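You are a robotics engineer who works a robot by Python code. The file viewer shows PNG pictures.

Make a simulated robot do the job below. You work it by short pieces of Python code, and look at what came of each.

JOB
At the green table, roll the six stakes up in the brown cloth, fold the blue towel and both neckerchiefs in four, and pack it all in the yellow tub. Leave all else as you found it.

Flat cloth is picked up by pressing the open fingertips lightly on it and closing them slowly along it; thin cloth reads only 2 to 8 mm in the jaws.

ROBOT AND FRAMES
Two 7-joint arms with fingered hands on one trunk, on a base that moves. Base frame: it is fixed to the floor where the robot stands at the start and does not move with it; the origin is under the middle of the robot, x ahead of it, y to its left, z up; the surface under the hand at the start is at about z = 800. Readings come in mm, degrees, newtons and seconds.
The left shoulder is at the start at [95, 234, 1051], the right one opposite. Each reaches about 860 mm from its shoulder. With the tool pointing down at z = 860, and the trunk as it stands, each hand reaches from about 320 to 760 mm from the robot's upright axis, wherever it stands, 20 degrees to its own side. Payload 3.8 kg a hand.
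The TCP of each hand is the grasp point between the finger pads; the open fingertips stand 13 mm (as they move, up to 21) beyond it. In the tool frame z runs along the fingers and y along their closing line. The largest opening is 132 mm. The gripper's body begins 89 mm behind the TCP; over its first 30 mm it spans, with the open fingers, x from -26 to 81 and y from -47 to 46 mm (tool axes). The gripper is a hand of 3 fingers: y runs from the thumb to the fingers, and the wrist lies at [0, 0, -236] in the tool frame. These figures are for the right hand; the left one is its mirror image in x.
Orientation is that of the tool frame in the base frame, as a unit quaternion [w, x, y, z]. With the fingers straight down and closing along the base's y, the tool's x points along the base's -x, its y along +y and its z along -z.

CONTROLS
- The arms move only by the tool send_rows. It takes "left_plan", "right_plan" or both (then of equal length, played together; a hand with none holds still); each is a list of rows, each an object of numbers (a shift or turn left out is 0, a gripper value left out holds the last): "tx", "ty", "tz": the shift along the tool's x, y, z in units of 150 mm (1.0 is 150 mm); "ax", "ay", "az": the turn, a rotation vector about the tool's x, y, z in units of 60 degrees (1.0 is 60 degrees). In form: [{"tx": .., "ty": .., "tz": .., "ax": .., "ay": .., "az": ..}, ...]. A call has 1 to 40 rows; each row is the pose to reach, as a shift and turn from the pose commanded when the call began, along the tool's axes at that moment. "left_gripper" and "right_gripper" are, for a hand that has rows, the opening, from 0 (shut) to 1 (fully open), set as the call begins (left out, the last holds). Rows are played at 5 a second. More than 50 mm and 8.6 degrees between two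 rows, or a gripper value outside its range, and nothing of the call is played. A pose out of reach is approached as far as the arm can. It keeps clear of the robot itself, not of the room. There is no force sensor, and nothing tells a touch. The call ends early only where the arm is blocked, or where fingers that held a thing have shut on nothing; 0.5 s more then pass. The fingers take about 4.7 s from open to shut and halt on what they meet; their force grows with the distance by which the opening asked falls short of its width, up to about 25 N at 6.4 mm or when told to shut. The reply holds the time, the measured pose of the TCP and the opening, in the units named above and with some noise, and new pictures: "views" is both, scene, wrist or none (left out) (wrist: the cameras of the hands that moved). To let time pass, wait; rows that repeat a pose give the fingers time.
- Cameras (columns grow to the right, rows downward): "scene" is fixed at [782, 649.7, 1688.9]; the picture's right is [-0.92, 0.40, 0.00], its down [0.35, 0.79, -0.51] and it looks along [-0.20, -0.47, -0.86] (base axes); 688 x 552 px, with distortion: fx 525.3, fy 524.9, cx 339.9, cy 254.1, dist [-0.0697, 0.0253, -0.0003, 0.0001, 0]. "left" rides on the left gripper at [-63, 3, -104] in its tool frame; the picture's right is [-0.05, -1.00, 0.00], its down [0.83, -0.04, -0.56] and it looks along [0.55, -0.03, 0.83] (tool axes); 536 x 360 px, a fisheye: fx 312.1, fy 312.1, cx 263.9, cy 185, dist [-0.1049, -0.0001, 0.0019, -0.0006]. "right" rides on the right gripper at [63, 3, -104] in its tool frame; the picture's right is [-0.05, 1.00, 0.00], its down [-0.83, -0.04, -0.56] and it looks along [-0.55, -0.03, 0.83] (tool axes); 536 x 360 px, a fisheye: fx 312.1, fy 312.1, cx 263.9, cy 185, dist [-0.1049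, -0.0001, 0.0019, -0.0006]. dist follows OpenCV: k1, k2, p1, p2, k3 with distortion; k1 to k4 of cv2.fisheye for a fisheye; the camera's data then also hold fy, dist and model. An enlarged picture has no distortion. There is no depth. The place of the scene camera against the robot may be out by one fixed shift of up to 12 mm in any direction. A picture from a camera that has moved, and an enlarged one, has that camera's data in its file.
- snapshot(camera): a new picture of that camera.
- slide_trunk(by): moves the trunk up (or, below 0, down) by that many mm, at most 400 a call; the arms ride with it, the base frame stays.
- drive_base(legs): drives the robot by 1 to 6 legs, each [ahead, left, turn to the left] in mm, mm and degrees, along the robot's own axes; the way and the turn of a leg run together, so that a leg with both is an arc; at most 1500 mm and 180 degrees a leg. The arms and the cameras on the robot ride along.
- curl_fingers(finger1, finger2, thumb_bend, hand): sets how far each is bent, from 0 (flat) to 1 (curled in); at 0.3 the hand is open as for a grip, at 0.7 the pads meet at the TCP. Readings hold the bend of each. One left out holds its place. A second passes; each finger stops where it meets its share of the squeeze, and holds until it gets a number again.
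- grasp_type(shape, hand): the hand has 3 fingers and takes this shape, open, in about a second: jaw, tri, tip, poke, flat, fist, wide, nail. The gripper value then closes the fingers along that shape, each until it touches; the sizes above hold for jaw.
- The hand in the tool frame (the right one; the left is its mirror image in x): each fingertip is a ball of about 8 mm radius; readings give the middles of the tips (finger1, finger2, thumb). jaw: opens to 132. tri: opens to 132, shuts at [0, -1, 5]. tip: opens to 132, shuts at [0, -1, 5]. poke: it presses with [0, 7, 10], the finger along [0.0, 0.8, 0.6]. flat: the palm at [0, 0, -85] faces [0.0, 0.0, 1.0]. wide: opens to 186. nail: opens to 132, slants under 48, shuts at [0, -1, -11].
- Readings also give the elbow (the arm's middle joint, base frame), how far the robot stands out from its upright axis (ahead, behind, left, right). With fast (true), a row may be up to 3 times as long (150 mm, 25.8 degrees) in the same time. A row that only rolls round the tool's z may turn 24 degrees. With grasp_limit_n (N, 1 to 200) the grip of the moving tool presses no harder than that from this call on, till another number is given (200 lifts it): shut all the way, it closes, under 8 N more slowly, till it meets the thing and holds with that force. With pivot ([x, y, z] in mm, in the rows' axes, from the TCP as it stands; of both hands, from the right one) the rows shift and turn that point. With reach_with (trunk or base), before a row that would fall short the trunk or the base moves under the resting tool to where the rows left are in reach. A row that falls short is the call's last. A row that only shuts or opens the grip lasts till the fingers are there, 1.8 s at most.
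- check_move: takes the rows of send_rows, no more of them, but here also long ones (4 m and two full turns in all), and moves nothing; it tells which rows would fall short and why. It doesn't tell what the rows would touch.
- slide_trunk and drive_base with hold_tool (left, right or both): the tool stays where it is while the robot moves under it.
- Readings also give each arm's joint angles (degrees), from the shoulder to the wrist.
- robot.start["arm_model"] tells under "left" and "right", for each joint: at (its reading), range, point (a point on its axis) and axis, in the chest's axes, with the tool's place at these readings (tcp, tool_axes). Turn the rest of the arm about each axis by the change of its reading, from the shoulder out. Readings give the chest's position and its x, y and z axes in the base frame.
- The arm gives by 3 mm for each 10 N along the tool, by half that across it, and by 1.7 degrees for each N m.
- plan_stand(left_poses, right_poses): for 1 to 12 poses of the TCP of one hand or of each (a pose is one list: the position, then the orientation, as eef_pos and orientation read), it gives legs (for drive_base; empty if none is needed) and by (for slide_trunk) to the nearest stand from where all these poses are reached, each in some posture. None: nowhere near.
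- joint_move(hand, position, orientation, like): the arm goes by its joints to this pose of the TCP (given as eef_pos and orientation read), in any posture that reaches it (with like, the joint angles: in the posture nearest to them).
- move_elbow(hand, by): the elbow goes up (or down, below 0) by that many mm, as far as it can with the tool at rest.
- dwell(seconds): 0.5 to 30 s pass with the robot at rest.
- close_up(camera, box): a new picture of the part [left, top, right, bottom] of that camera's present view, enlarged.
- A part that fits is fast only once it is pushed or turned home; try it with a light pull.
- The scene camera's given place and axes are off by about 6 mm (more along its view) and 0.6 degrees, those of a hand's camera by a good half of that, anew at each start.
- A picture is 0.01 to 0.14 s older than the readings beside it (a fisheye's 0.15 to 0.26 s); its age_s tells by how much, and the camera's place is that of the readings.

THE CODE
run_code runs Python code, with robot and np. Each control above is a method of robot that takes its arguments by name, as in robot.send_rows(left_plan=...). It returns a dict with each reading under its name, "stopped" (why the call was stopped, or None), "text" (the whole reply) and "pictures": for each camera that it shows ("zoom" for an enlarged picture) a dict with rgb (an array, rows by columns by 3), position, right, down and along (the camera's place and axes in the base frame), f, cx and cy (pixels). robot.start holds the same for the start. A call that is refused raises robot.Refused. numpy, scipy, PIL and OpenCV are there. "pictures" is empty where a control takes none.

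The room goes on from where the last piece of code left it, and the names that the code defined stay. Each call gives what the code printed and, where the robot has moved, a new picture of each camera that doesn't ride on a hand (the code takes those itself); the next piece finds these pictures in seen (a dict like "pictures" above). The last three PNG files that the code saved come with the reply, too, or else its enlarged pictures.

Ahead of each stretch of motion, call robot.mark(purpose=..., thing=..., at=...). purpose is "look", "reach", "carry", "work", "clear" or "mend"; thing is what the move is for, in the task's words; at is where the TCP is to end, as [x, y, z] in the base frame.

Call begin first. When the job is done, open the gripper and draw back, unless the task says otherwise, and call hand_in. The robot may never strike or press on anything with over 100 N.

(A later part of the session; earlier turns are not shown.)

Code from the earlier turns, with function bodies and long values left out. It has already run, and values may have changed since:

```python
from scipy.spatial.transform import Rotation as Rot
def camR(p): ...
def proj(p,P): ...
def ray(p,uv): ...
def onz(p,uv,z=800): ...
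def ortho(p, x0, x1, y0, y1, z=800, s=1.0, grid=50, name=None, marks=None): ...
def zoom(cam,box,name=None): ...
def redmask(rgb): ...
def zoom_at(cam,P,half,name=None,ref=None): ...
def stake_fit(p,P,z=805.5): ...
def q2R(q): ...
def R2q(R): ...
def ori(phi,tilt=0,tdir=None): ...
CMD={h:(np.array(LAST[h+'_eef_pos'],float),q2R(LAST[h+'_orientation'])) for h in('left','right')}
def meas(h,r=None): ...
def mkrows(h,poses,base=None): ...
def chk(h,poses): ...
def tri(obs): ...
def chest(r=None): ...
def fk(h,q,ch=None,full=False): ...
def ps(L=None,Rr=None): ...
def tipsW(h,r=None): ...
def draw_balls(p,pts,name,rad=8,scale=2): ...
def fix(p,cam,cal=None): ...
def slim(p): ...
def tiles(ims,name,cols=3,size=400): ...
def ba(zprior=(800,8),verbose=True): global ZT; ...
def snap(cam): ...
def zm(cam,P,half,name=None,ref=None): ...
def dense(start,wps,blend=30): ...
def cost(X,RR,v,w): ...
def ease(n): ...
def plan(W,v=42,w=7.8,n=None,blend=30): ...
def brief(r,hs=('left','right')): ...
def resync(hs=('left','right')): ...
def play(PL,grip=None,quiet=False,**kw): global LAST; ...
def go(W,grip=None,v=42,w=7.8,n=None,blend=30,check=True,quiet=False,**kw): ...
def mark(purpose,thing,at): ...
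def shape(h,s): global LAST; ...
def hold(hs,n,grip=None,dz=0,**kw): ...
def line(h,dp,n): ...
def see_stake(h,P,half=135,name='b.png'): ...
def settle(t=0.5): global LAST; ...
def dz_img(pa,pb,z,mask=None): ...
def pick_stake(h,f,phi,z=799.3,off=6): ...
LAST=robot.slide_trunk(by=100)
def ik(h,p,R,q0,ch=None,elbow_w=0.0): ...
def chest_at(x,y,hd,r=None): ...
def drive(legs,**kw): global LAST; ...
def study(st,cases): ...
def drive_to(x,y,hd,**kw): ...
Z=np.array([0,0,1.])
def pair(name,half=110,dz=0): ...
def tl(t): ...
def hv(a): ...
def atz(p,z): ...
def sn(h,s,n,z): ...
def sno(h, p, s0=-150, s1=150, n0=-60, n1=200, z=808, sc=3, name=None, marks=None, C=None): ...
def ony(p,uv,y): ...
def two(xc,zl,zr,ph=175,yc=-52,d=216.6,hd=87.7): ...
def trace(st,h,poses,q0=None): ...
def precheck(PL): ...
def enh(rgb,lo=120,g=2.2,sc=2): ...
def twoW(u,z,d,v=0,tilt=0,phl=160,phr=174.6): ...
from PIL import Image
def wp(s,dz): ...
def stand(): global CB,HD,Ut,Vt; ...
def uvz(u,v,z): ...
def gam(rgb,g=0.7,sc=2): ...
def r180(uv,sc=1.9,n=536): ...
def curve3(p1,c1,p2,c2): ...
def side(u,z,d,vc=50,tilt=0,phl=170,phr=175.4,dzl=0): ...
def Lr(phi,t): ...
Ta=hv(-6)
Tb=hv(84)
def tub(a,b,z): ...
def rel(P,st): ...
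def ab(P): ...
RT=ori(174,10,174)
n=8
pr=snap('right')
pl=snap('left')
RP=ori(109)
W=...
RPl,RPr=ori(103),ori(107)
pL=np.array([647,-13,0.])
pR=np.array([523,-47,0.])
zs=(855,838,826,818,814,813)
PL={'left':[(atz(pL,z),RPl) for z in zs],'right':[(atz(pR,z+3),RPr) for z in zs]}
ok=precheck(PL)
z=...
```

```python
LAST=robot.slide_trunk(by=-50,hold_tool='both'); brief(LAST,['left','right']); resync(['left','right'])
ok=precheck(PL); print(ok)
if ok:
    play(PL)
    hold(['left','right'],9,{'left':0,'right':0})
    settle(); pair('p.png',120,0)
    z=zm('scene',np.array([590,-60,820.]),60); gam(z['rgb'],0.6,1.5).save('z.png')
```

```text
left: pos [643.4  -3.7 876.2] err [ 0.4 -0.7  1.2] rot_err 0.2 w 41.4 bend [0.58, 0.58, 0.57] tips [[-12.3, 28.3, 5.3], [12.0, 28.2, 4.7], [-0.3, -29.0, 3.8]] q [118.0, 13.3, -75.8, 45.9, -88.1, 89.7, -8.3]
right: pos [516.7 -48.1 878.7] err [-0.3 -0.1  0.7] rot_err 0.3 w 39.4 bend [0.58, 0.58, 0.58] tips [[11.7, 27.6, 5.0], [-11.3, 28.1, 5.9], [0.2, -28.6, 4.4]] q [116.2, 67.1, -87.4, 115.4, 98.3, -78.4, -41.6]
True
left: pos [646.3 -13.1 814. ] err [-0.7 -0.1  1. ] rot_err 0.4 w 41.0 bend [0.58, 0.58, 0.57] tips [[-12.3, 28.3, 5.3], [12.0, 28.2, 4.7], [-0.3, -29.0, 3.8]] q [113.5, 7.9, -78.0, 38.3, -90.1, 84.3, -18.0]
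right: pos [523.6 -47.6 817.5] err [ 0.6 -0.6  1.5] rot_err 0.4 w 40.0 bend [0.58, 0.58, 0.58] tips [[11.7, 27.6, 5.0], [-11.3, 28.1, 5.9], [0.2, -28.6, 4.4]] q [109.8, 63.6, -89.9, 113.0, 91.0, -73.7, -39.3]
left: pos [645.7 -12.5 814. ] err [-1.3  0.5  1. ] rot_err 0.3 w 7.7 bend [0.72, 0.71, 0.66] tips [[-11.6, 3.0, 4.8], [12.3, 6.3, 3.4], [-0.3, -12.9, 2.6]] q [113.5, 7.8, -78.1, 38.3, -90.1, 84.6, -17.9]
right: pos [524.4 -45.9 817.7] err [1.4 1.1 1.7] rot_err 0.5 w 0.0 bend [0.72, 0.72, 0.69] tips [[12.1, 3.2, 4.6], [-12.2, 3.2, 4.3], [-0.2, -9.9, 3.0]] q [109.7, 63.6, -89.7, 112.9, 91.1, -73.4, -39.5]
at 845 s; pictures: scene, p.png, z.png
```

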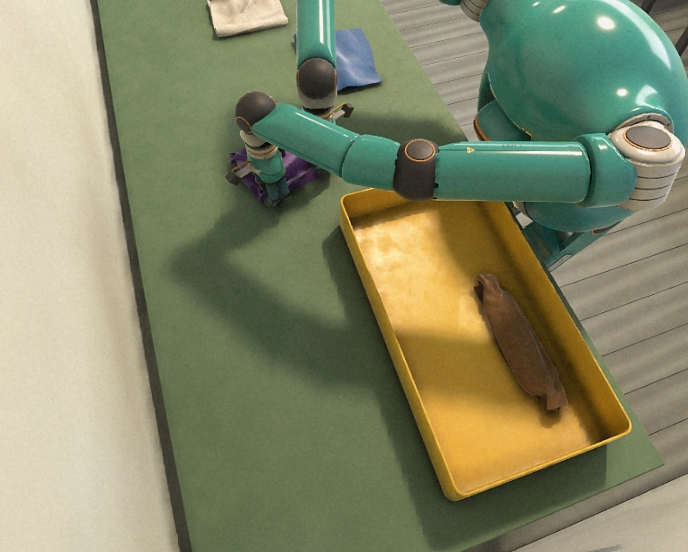

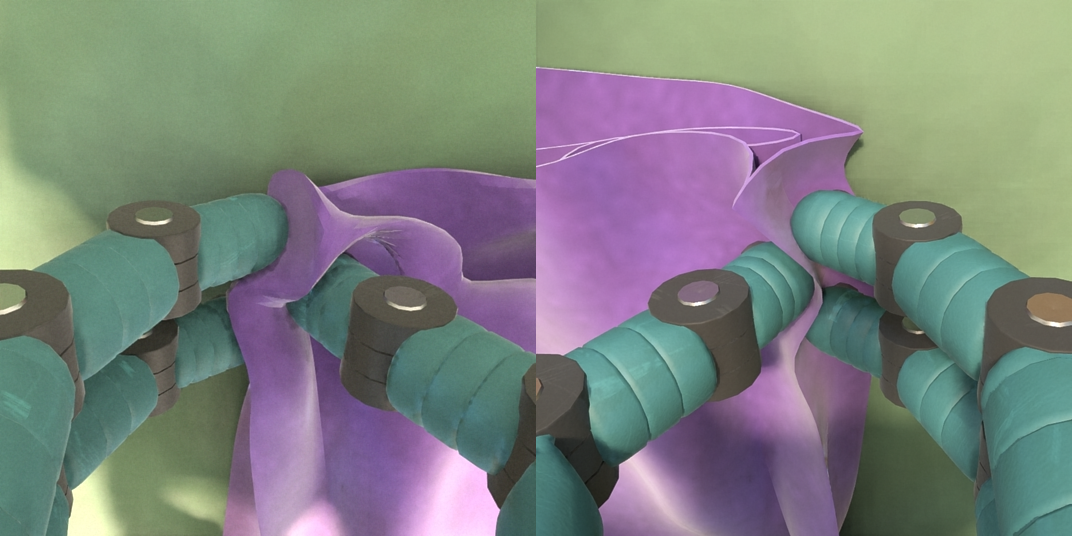

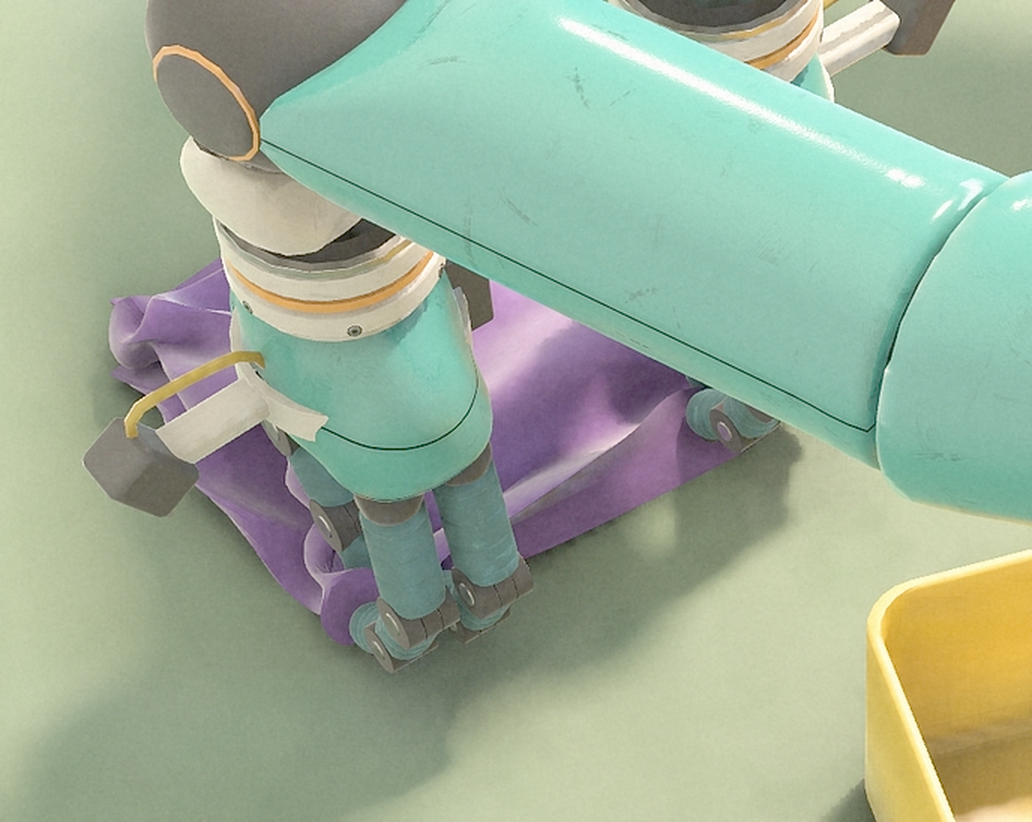

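```python
mark('mend','purple neckerchief',[532,-72,816])
hold(['right'],8,{'right':42},dz=0.5)
go({'right':[(np.array([524,-49,835.]),RPr),(np.array([531,-70,848.]),RPr)]},v=14,blend=6,grip={'right':46})
settle()
p=snap('right'); T=tipsW('right').copy()
a=zm('right',np.array([515,-65,810.]),130)
ortho(a,460,590,-130,0,809,6.5,10,'o.png',marks=T)
gam(a['rgb'],0.7,1.7).save('a.png')
```

```text
right: pos [524.1 -47.3 817.7] err [ 1.1 -0.3  1.2] rot_err 0.6 w 42.3 bend [0.57, 0.57, 0.57] tips [[11.5, 28.4, 5.3], [-11.3, 28.4, 5.1], [0.6, -30.3, 3.8]] q [109.9, 63.5, -89.9, 113.1, 90.9, -73.8, -39.3]
right: pos [530.3 -70.1 846.8] err [-0.7 -0.1 -1.2] rot_err 0.2 w 45.4 bend [0.56, 0.56, 0.57] tips [[11.5, 31.2, 5.1], [-11.4, 30.9, 4.9], [-0.4, -31.8, 4.6]] q [112.7, 68.0, -89.2, 112.6, 95.3, -75.6, -44.3]
at 849 s; pictures: scene, o.png, a.png
```

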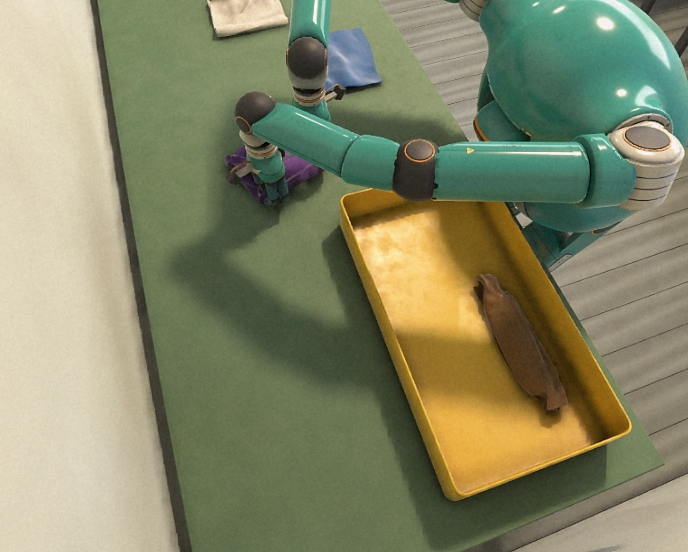

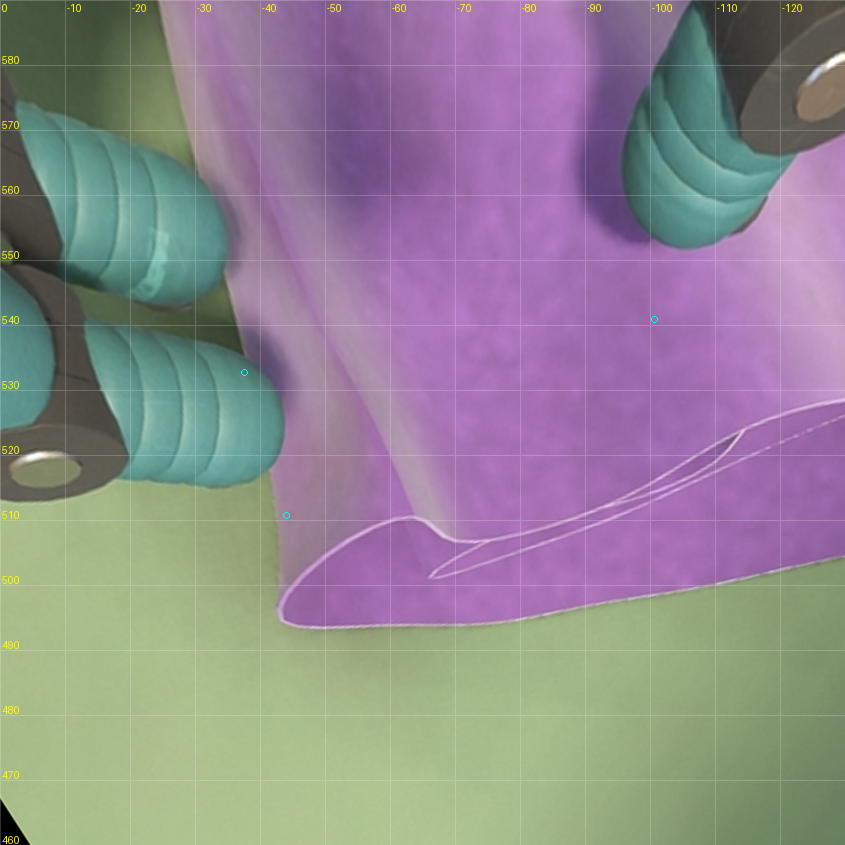

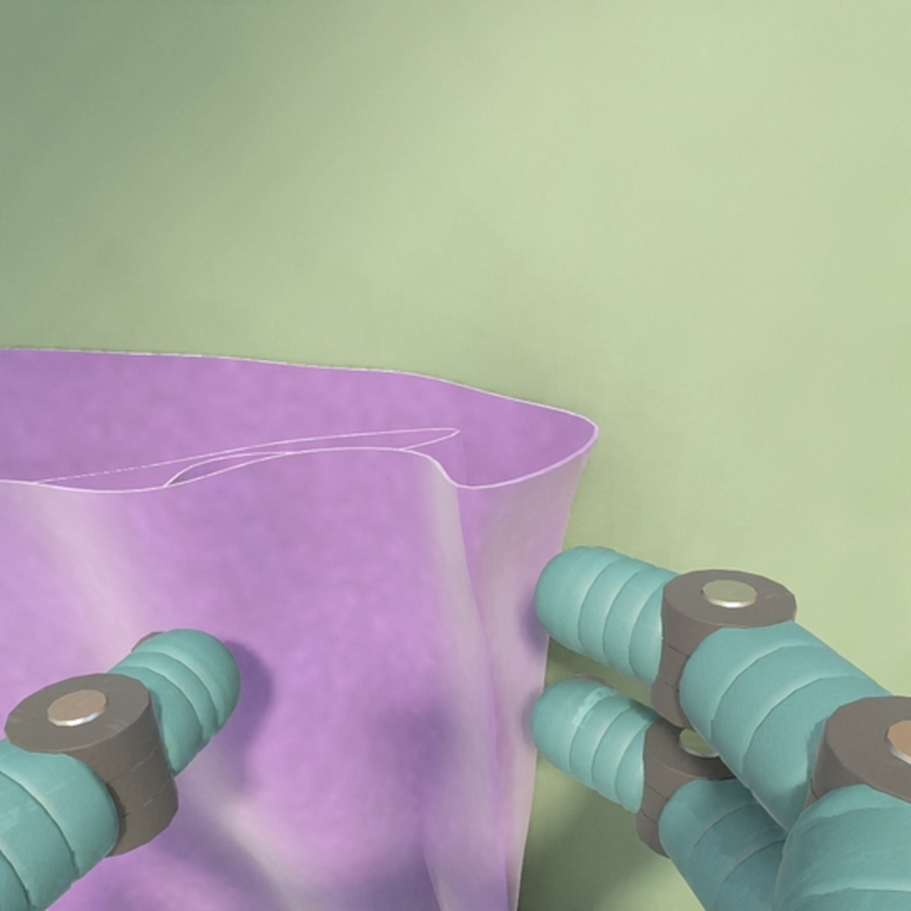

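```python
pR=np.array([543,-94,0.])
PL={'right':[(np.array([538,-85,843.]),RPr)]+[(atz(pR,z),RPr) for z in (836,826,819,816,815.5)]}
ok=precheck(PL); print(ok)
if ok:
    play(PL)
    hold(['right'],10,{'right':0})
    settle(); pair('p.png',120,0)
    z=zm('scene',np.array([590,-60,820.]),60); gam(z['rgb'],0.6,1.5).save('z.png')
```

```text
True
right: pos [543.2 -93.  818.1] err [0.2 1.  2.6] rot_err 0.5 w 45.7 bend [0.56, 0.56, 0.56] tips [[11.5, 31.2, 5.1], [-11.4, 30.9, 4.9], [-0.4, -31.8, 4.6]] q [108.6, 68.8, -89.9, 109.0, 93.0, -73.0, -49.1]
right: pos [544.1 -92.3 818.5] err [1.1 1.7 3. ] rot_err 0.6 w 3.8 bend [0.64, 0.68, 0.7] tips [[12.0, 19.0, 3.4], [-11.0, 10.2, 4.6], [-0.3, -2.7, 2.9]] q [108.6, 68.7, -89.9, 109.1, 92.9, -72.9, -48.9]
at 855 s; pictures: scene, p.png, z.png
```

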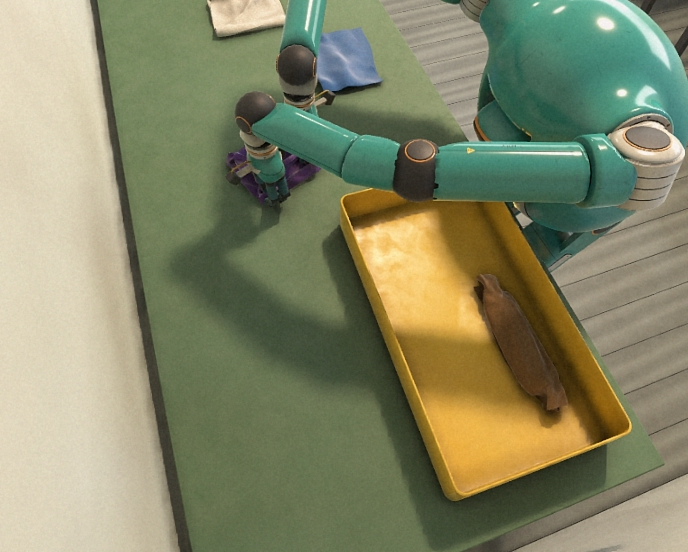

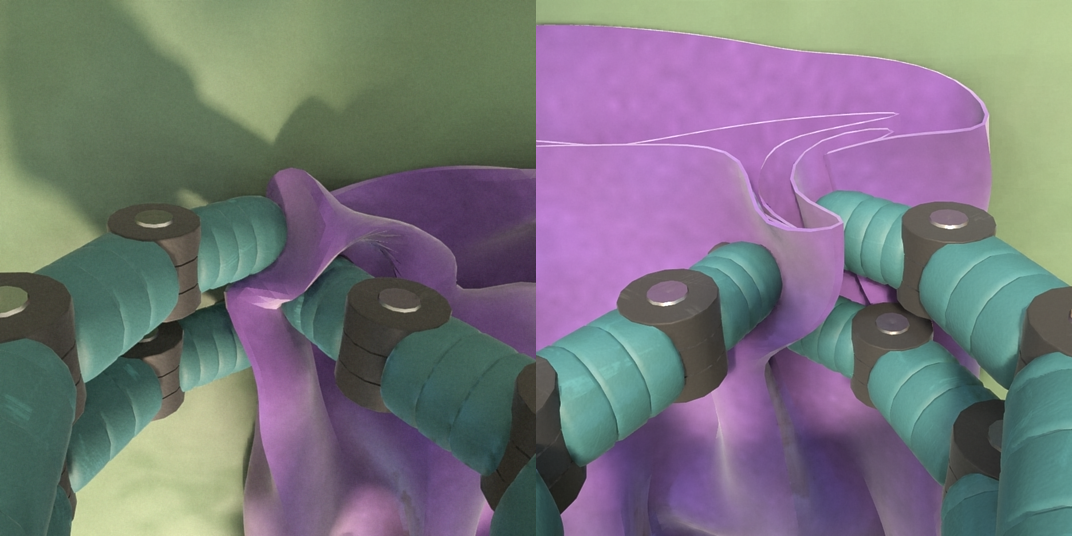

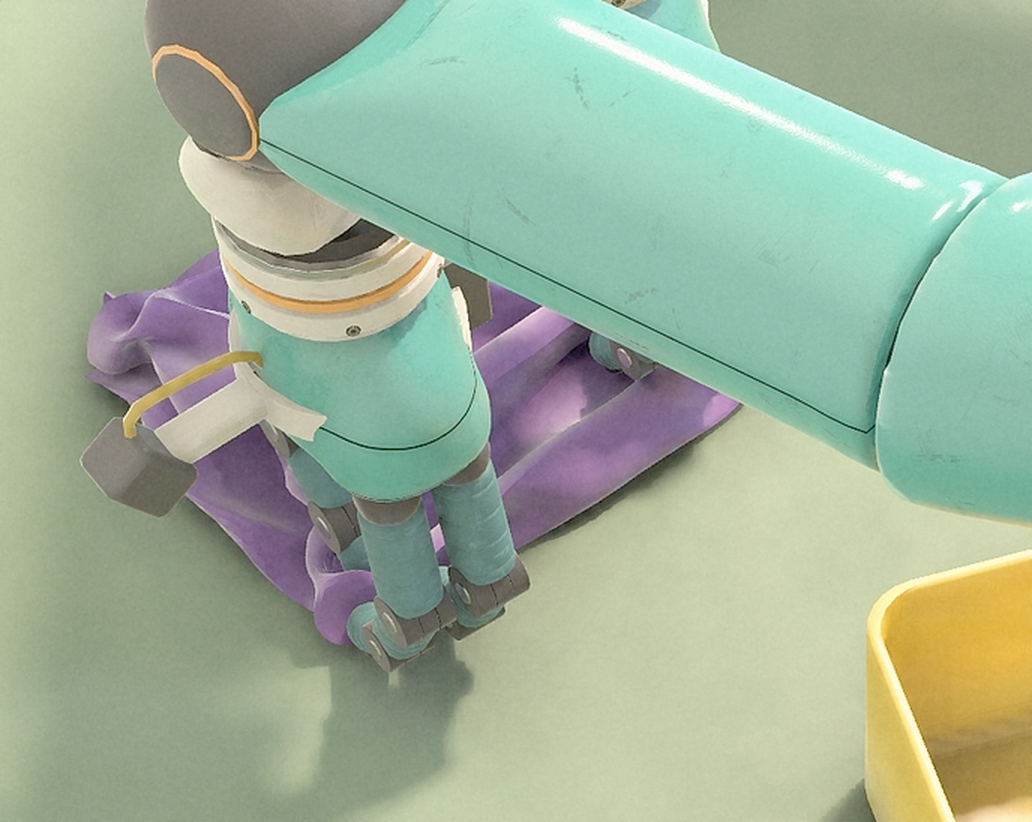

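```python
mark('mend','purple neckerchief',[525,-40,860])
hold(['right'],8,{'right':46},dz=0.5)
pL=CMD['left'][0].copy()
W={'right':[(np.array([542,-93,840.]),RPr),(np.array([522,-52,872.]),ori(107,12,17))],'left':[(pL+[-1,0,12],RPl),(pL+[-12,-8,80],RPl)]}
ok=precheck(plan(W,18,7,None,10)); print(ok)
if ok:
    go(W,v=18,blend=10,grip={'right':50})
    settle()
    a=zm('right',np.array([540,-55,825.]),150); gam(a['rgb'],0.7,1.7).save('a.png'); PRa=a
    z=zm('scene',np.array([580,-60,840.]),55); gam(z['rgb'],0.6,1.5).save('z.png'); PSz=z
    pl=snap('left'); gam(pl['rgb']).save('l.png')
```

```text
right: pos [543.6 -92.7 818. ] err [0.6 1.3 2. ] rot_err 0.4 w 27.7 bend [0.64, 0.63, 0.61] tips [[12.0, 19.0, 3.4], [-11.9, 19.7, 5.3], [-0.3, -22.9, 3.7]] q [108.6, 68.7, -89.9, 109.1, 92.9, -73.0, -48.9]
True
right: pos [522.2 -51.9 871.4] err [ 0.2  0.1 -0.6] rot_err 0.1 w 49.9 bend [0.55, 0.55, 0.55] tips [[12.1, 32.9, 5.0], [-13.1, 32.5, 4.7], [0.4, -34.1, 4.2]] q [113.0, 72.9, -86.8, 125.1, 85.0, -70.2, -33.3]
left: pos [635.2 -20.6 891.9] err [ 0.2  0.4 -1.1] rot_err 0.2 w 1.4 bend [0.72, 0.73, 0.67] tips [[-11.6, 0.7, 4.4], [11.4, 1.5, 3.0], [0.4, -11.2, 2.5]] q [120.0, 10.2, -75.4, 42.0, -87.1, 91.0, -14.7]
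at 860 s; pictures: scene, a.png, z.png, l.png
```

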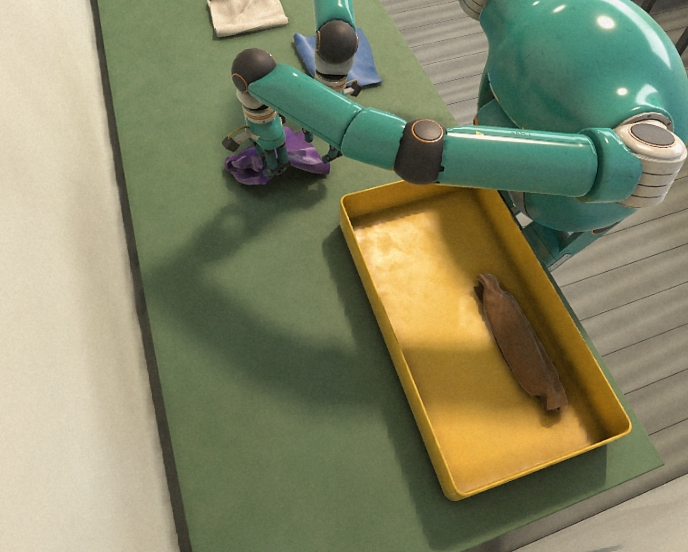

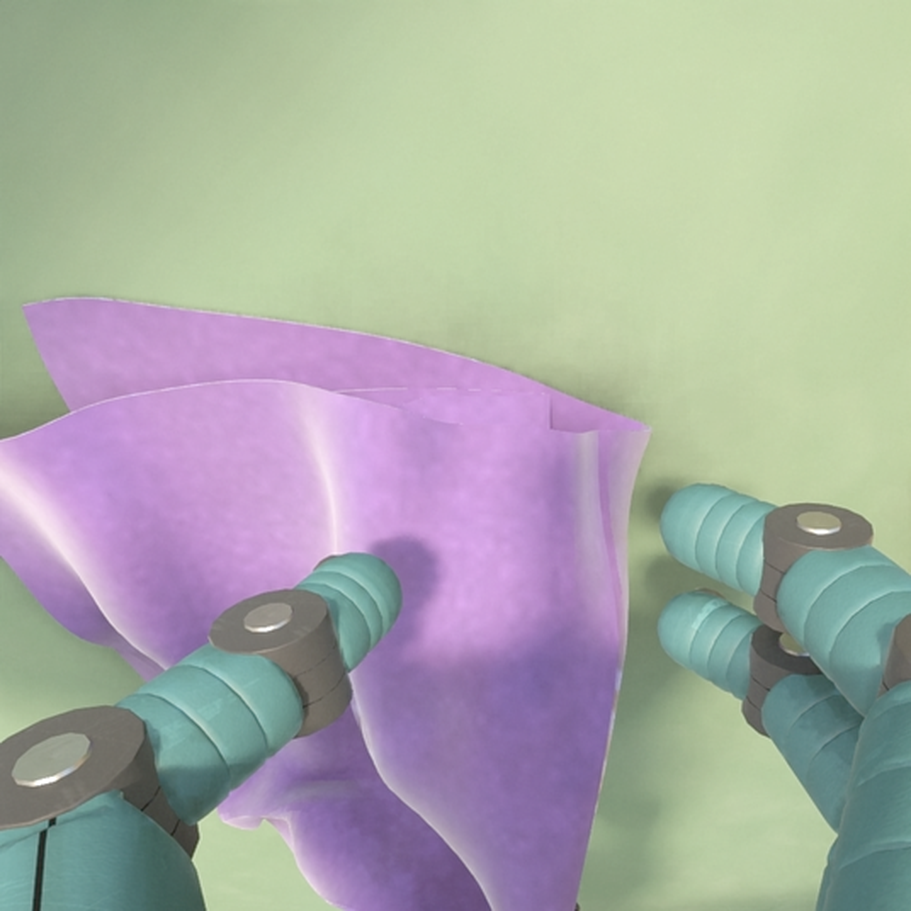

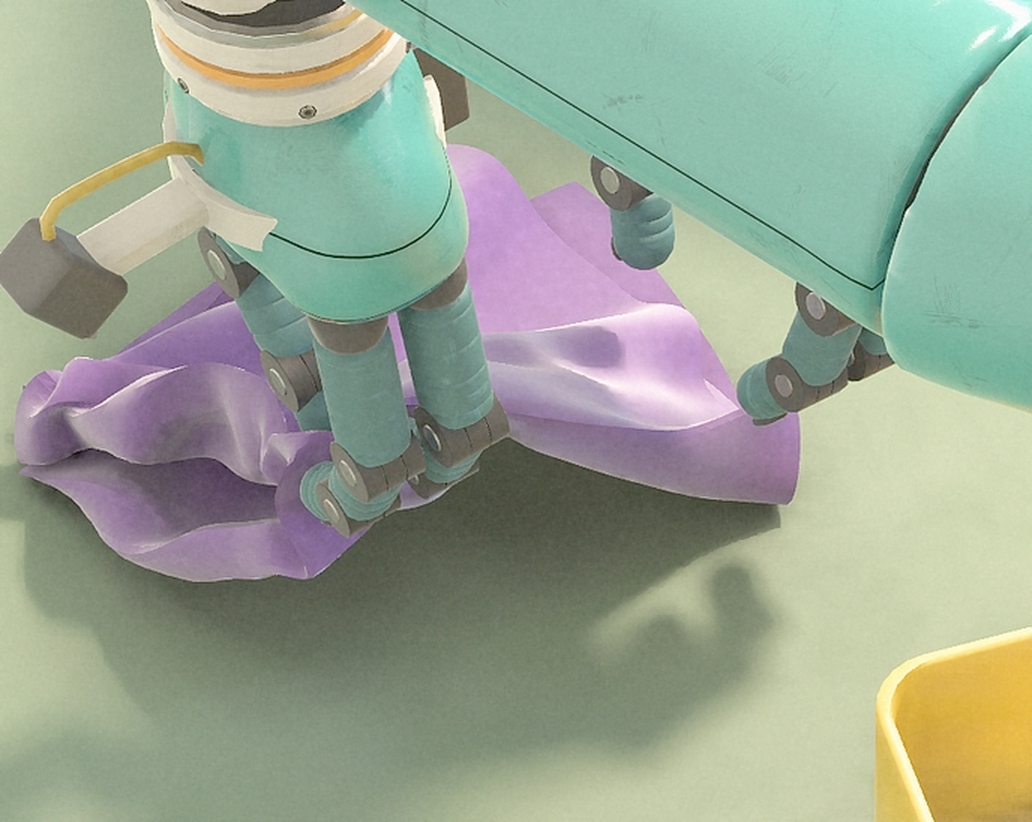

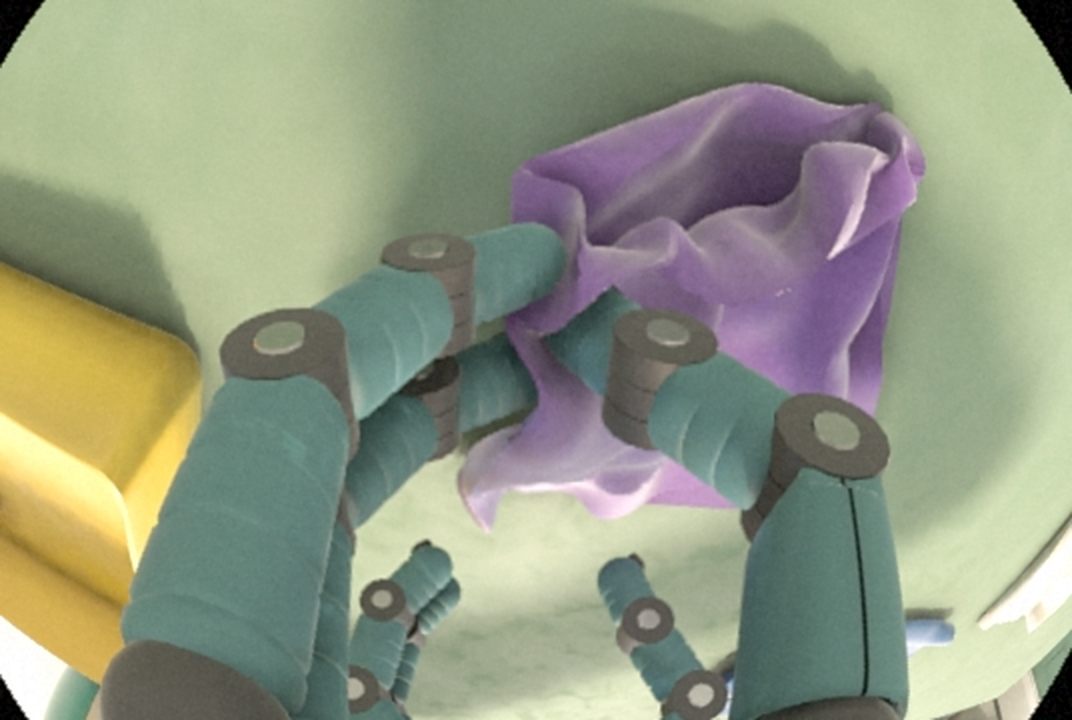

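```python
for us in [(795,503),(800,420),(797,460)]:
    print(us,tri([(PRa,np.array([650,428])/1.7),(PSz,np.array(us)/1.5)]))
print(tri([(PRa,np.array([650,428])/1.7),(pl,np.array([487,530])/2.)]))
print('hump',tri([(PRa,np.array([295,381])/1.7),(pl,np.array([610,518])/2.)]))
print('inner',[onz(PRa,np.array([550,393])/1.7,z)[0].round(0) for z in (810,820,830,840)])
print('ridge',[onz(PRa,np.array([622,660])/1.7,z)[0].round(0) for z in (820,830,840,850,860)])
print('L4 corner',onz(PRa,np.array([22,305])/1.7,806)[0].round(0))
b=zm('left',np.array([525,-60,830.]),55); gam(b['rgb'],0.7,1.6).save('b.png')
print(PRa['position'])
```

```text
(795, 503) (array([513.6, -23.8, 810.3]), [1.4273960446144953, 1.4273960446143512])
(800, 420) (array([504.9, -32. , 832.3]), [1.6639236330543263, 1.6639236330544442])
(797, 460) (array([509.2, -28.1, 821.7]), [0.26385284439407264, 0.2638528443941323])
(array([505.7, -35.8, 830.3]), [5.313919516283124, 5.313919516283093])
hump (array([515.6, -99.7, 819.7]), [7.91569605788397, 7.915696057884114])
inner [array([512., -51., 810.]), array([507., -52., 820.]), array([502., -54., 830.]), array([497., -55., 840.])]
ridge [array([592.,  -7., 820.]), array([581., -12., 830.]), array([570., -16., 840.]), array([558., -21., 850.]), array([547., -25., 860.])]
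L4 corner [ 522. -170.  806.]
[437.4 -69.2 958.9]
at 860 s; pictures: b.png
```

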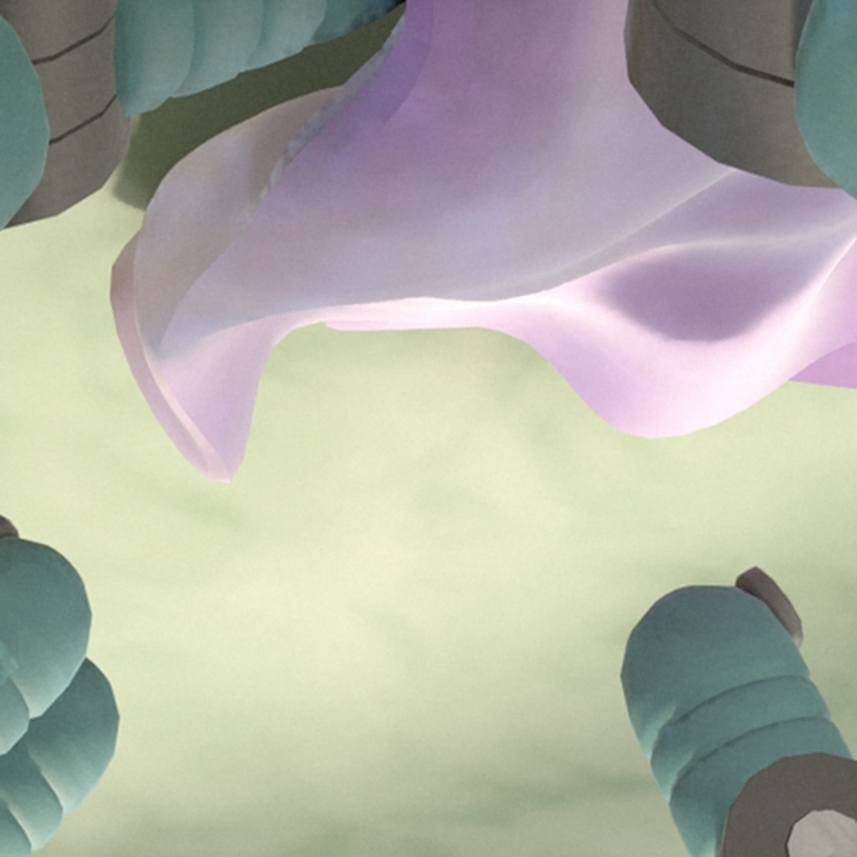

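```python
def tilt2(phi,t1,d1,t2,d2):
    R=ori(phi,t1,d1); z=np.array([0,0,-1.]); return Rot.from_rotvec(np.cross(z,hv(d2))*np.radians(t2))*R
RS=tilt2(100,19,280,13,10)
def tipsAt(p,R,h='right'): return np.array([p+R.apply(t) for t in LAST[h+'_fingertips']])
p1=np.array([536,-28,833.]); p2=np.array([541,-58,833.])
print(tipsAt(p1,RS).round(0),tipsAt(p2,RS).round(0))
W={'right':[(np.array([532,-27,868.]),RS),(p1,RS),(p2,RS)]}
ok=precheck(plan(W,14,7,None,5)); print(ok)
if ok and tipsAt(p1,RS)[:,2].min()>812.4:
    go(W,v=14,blend=5)
    settle()
    a=zm('right',CMD['right'][0],130); gam(a['rgb'],0.7,1.7).save('a.png')
    z=zm('scene',np.array([560,-50,840.]),40); gam(z['rgb'],0.6,1.5).save('z.png')
    b=zm('left',np.array([535,-50,830.]),65); gam(b['rgb'],0.7,1.6).save('b.png')
```

```text
[[523.  -0. 815.]
 [547.   4. 821.]
 [540. -61. 840.]] [[528. -30. 815.]
 [552. -26. 821.]
 [545. -91. 840.]]
True
right: pos [541.4 -58.2 831.9] err [ 0.4 -0.2 -1.1] rot_err 0.3 w 49.9 bend [0.55, 0.55, 0.55] tips [[12.1, 32.9, 5.0], [-13.1, 32.5, 4.7], [0.4, -34.1, 4.2]] q [115.8, 56.9, -95.6, 120.4, 72.4, -85.0, -11.8]
at 863 s; pictures: scene, a.png, z.png, b.png
```

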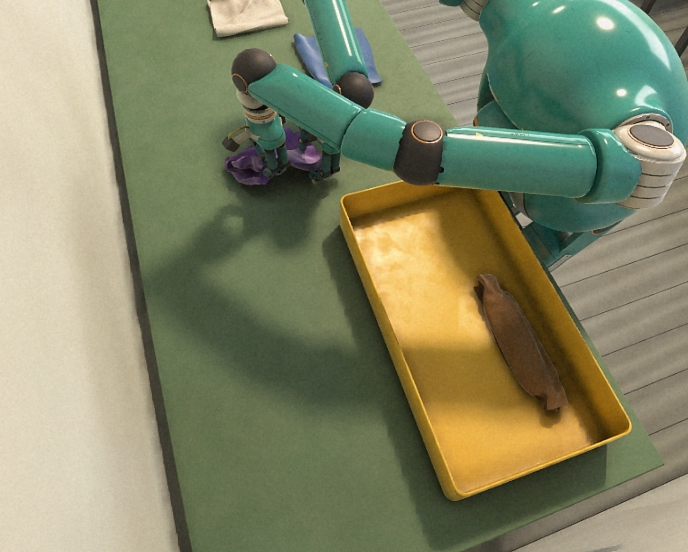

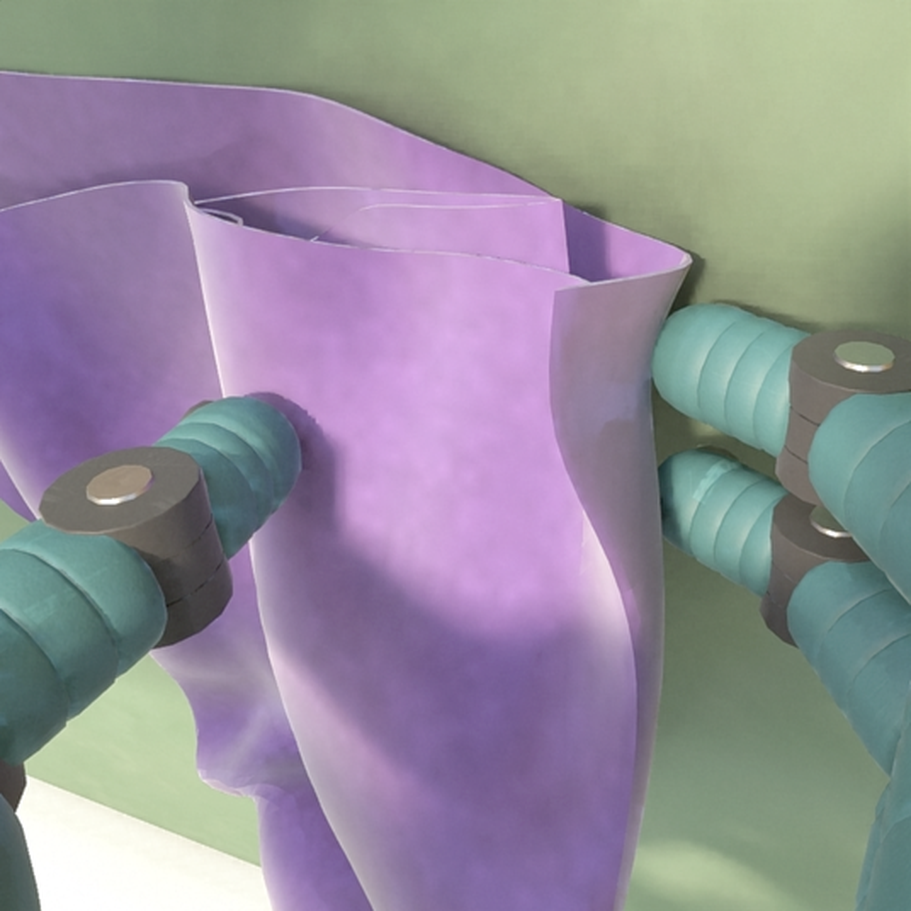

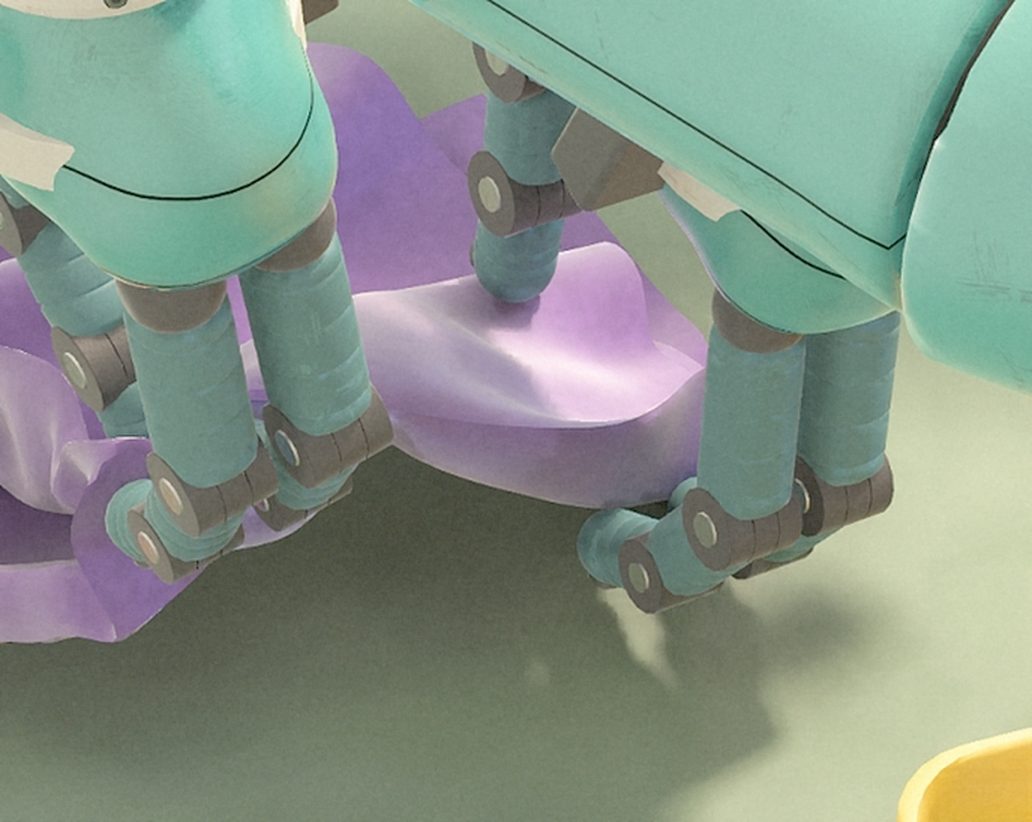

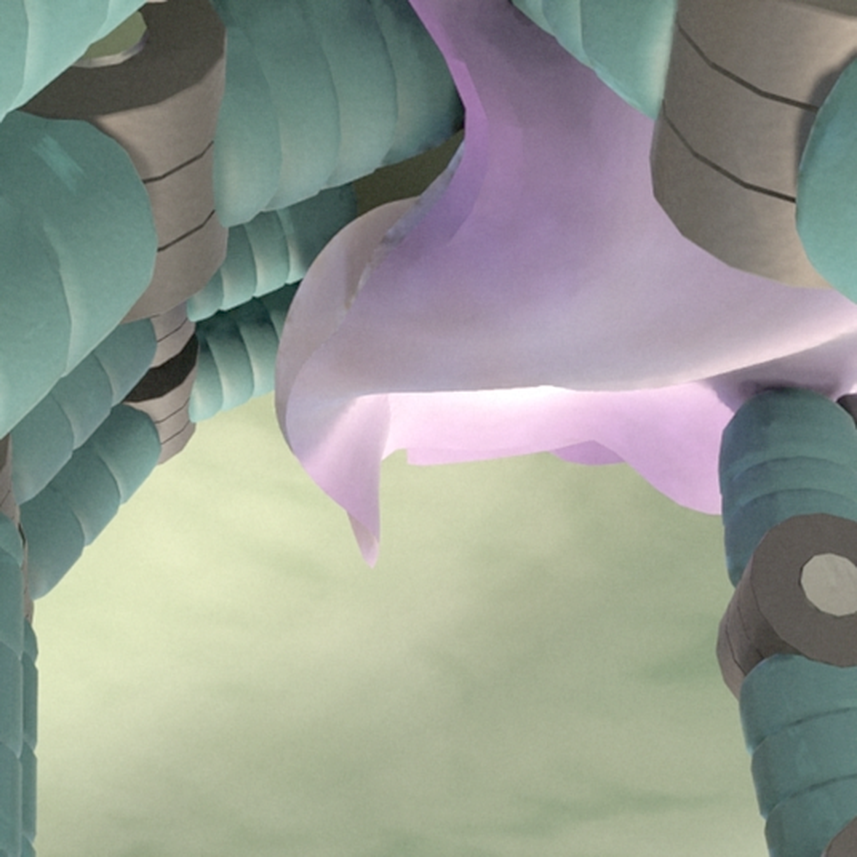

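```python
p2=CMD['right'][0].copy(); n=11
PL={'right':[(p2+np.array([3,-13,-8.])*min(1,(i+1)/9)*np.array([1,min(1,(i+1)/4)/min(1,(i+1)/9),1]),RS) for i in range(n)]}
play(PL,{'right':0})
settle()
a=zm('right',CMD['right'][0],130); gam(a['rgb'],0.7,1.7).save('a.png')
z=zm('scene',np.array([590,-50,840.]),50); gam(z['rgb'],0.6,1.5).save('z.png')
```

```text
right: pos [544.2 -71.  824.2] err [ 0.2  0.  -0.8] rot_err 0.3 w 0.0 bend [0.7, 0.7, 0.7] tips [[12.0, 7.1, 7.1], [-12.0, 5.7, 6.9], [-0.8, -10.7, 4.7]] q [114.6, 58.6, -96.2, 120.3, 70.9, -83.9, -13.1]
at 866 s; pictures: scene, a.png, z.png
```

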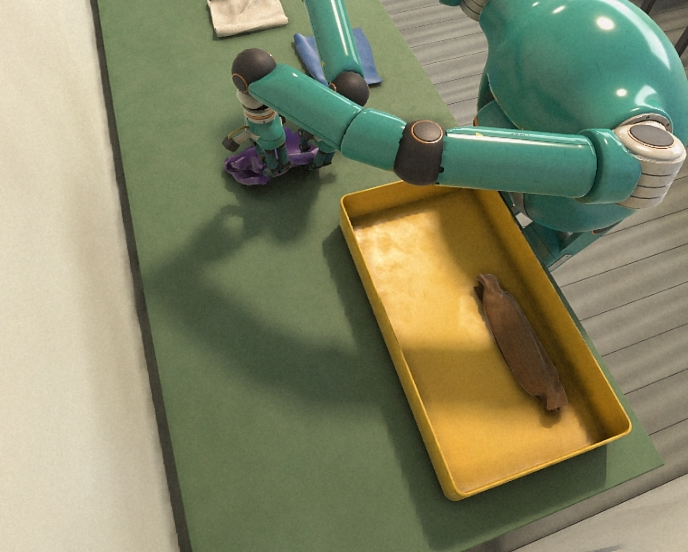

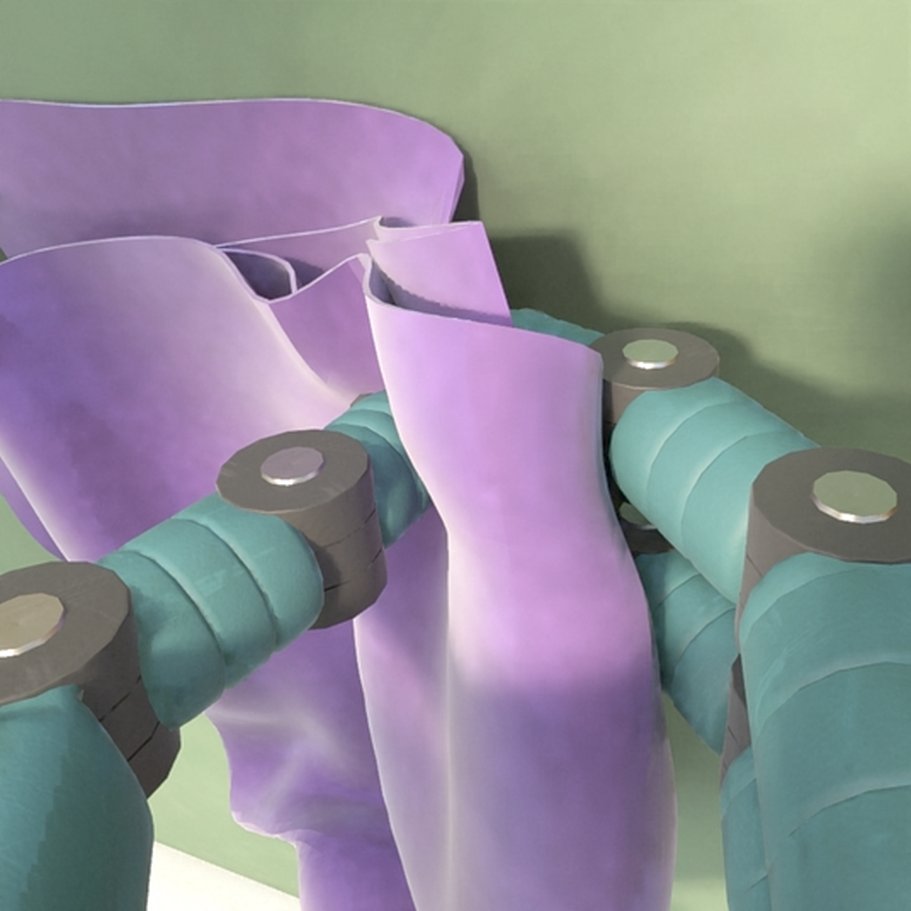

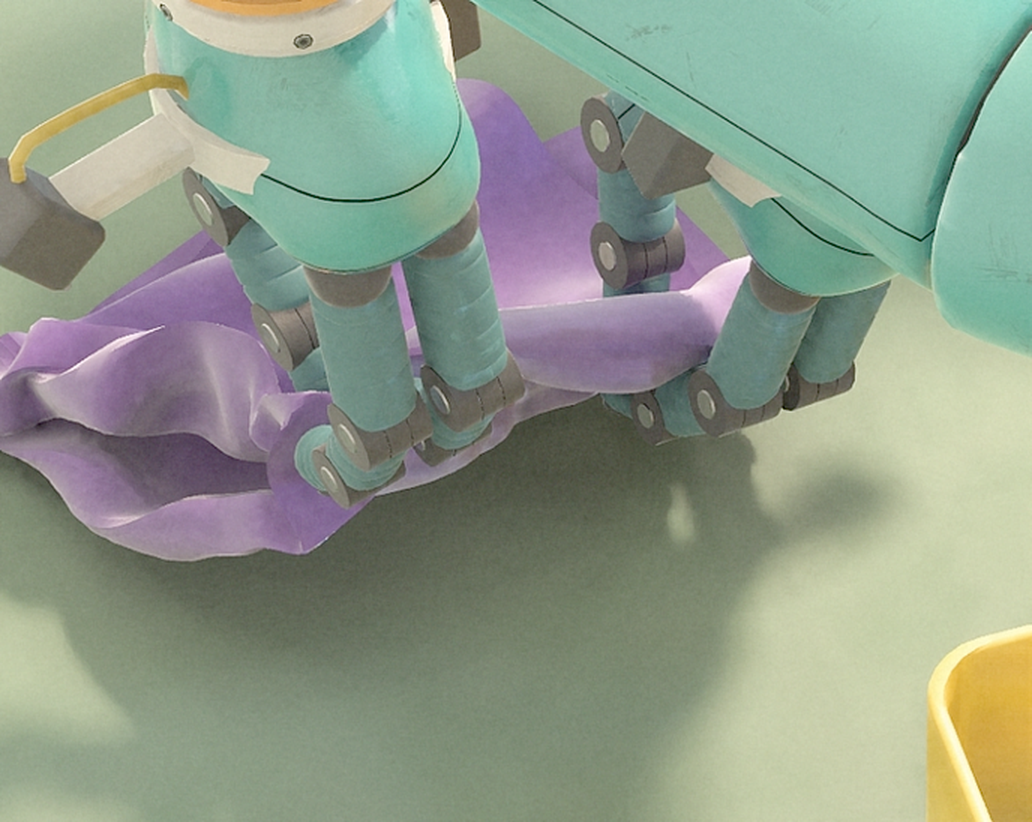

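```python
mark('mend','purple neckerchief',[655,10,850])
RS2=tilt2(100,10,280,10,10)
W={'right':[(np.array([540,-52,885.]),RS2)],'left':[(np.array([646,-12,828.]),RPl)]}
go(W,v=14)
pL=CMD['left'][0].copy()
play({'left':[(pL+np.array([1,8,2.])*(i+1)/7,RPl) for i in range(7)]},{'left':50})
RSL=ori(100,19,280)
go({'left':[(np.array([650,5,858.]),ori(101,8,280)),(np.array([652,12,875.]),RSL)]},v=16,blend=8)
settle()
a=zm('left',np.array([650,-20,825.]),150); gam(a['rgb'],0.65,1.7).save('a.png'); PLa=a
z=zm('scene',np.array([620,-40,840.]),50); gam(z['rgb'],0.6,1.5).save('z.png'); PSz=z
pr=snap('right'); gam(pr['rgb']).save('r.png')
```

```text
right: pos [541.2 -51.7 883.1] err [ 1.2  0.3 -1.9] rot_err 0.4 w 0.0 bend [0.7, 0.7, 0.7] tips [[11.9, 6.0, 6.2], [-12.1, 8.0, 7.0], [-0.1, -10.2, 5.0]] q [119.7, 63.8, -90.2, 119.4, 85.1, -81.5, -22.1]
left: pos [645.  -12.7 827.6] err [-1.  -0.7 -0.4] rot_err 0.4 w 1.1 bend [0.72, 0.73, 0.67] tips [[-12.0, 0.9, 6.7], [11.4, 1.5, 3.0], [-0.2, -12.2, 3.4]] q [114.8, 8.9, -77.6, 39.9, -89.4, 85.9, -17.1]
left: pos [647.2  -3.6 828.9] err [ 0.2  0.4 -1.1] rot_err 0.2 w 50.4 bend [0.55, 0.55, 0.54] tips [[-12.4, 33.4, 5.2], [11.4, 33.1, 5.7], [0.6, -34.2, 3.7]] q [114.5, 11.1, -77.7, 42.9, -89.5, 86.0, -16.2]
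left: pos [651.7  12.3 874.1] err [-0.3  0.3 -0.9] rot_err 0.2 w 50.6 bend [0.55, 0.55, 0.54] tips [[-12.4, 33.4, 5.2], [11.4, 33.1, 5.7], [0.6, -34.2, 3.7]] q [109.1, 30.9, -70.4, 71.5, -89.6, 73.6, -11.5]
at 872 s; pictures: scene, a.png, z.png, r.png
```

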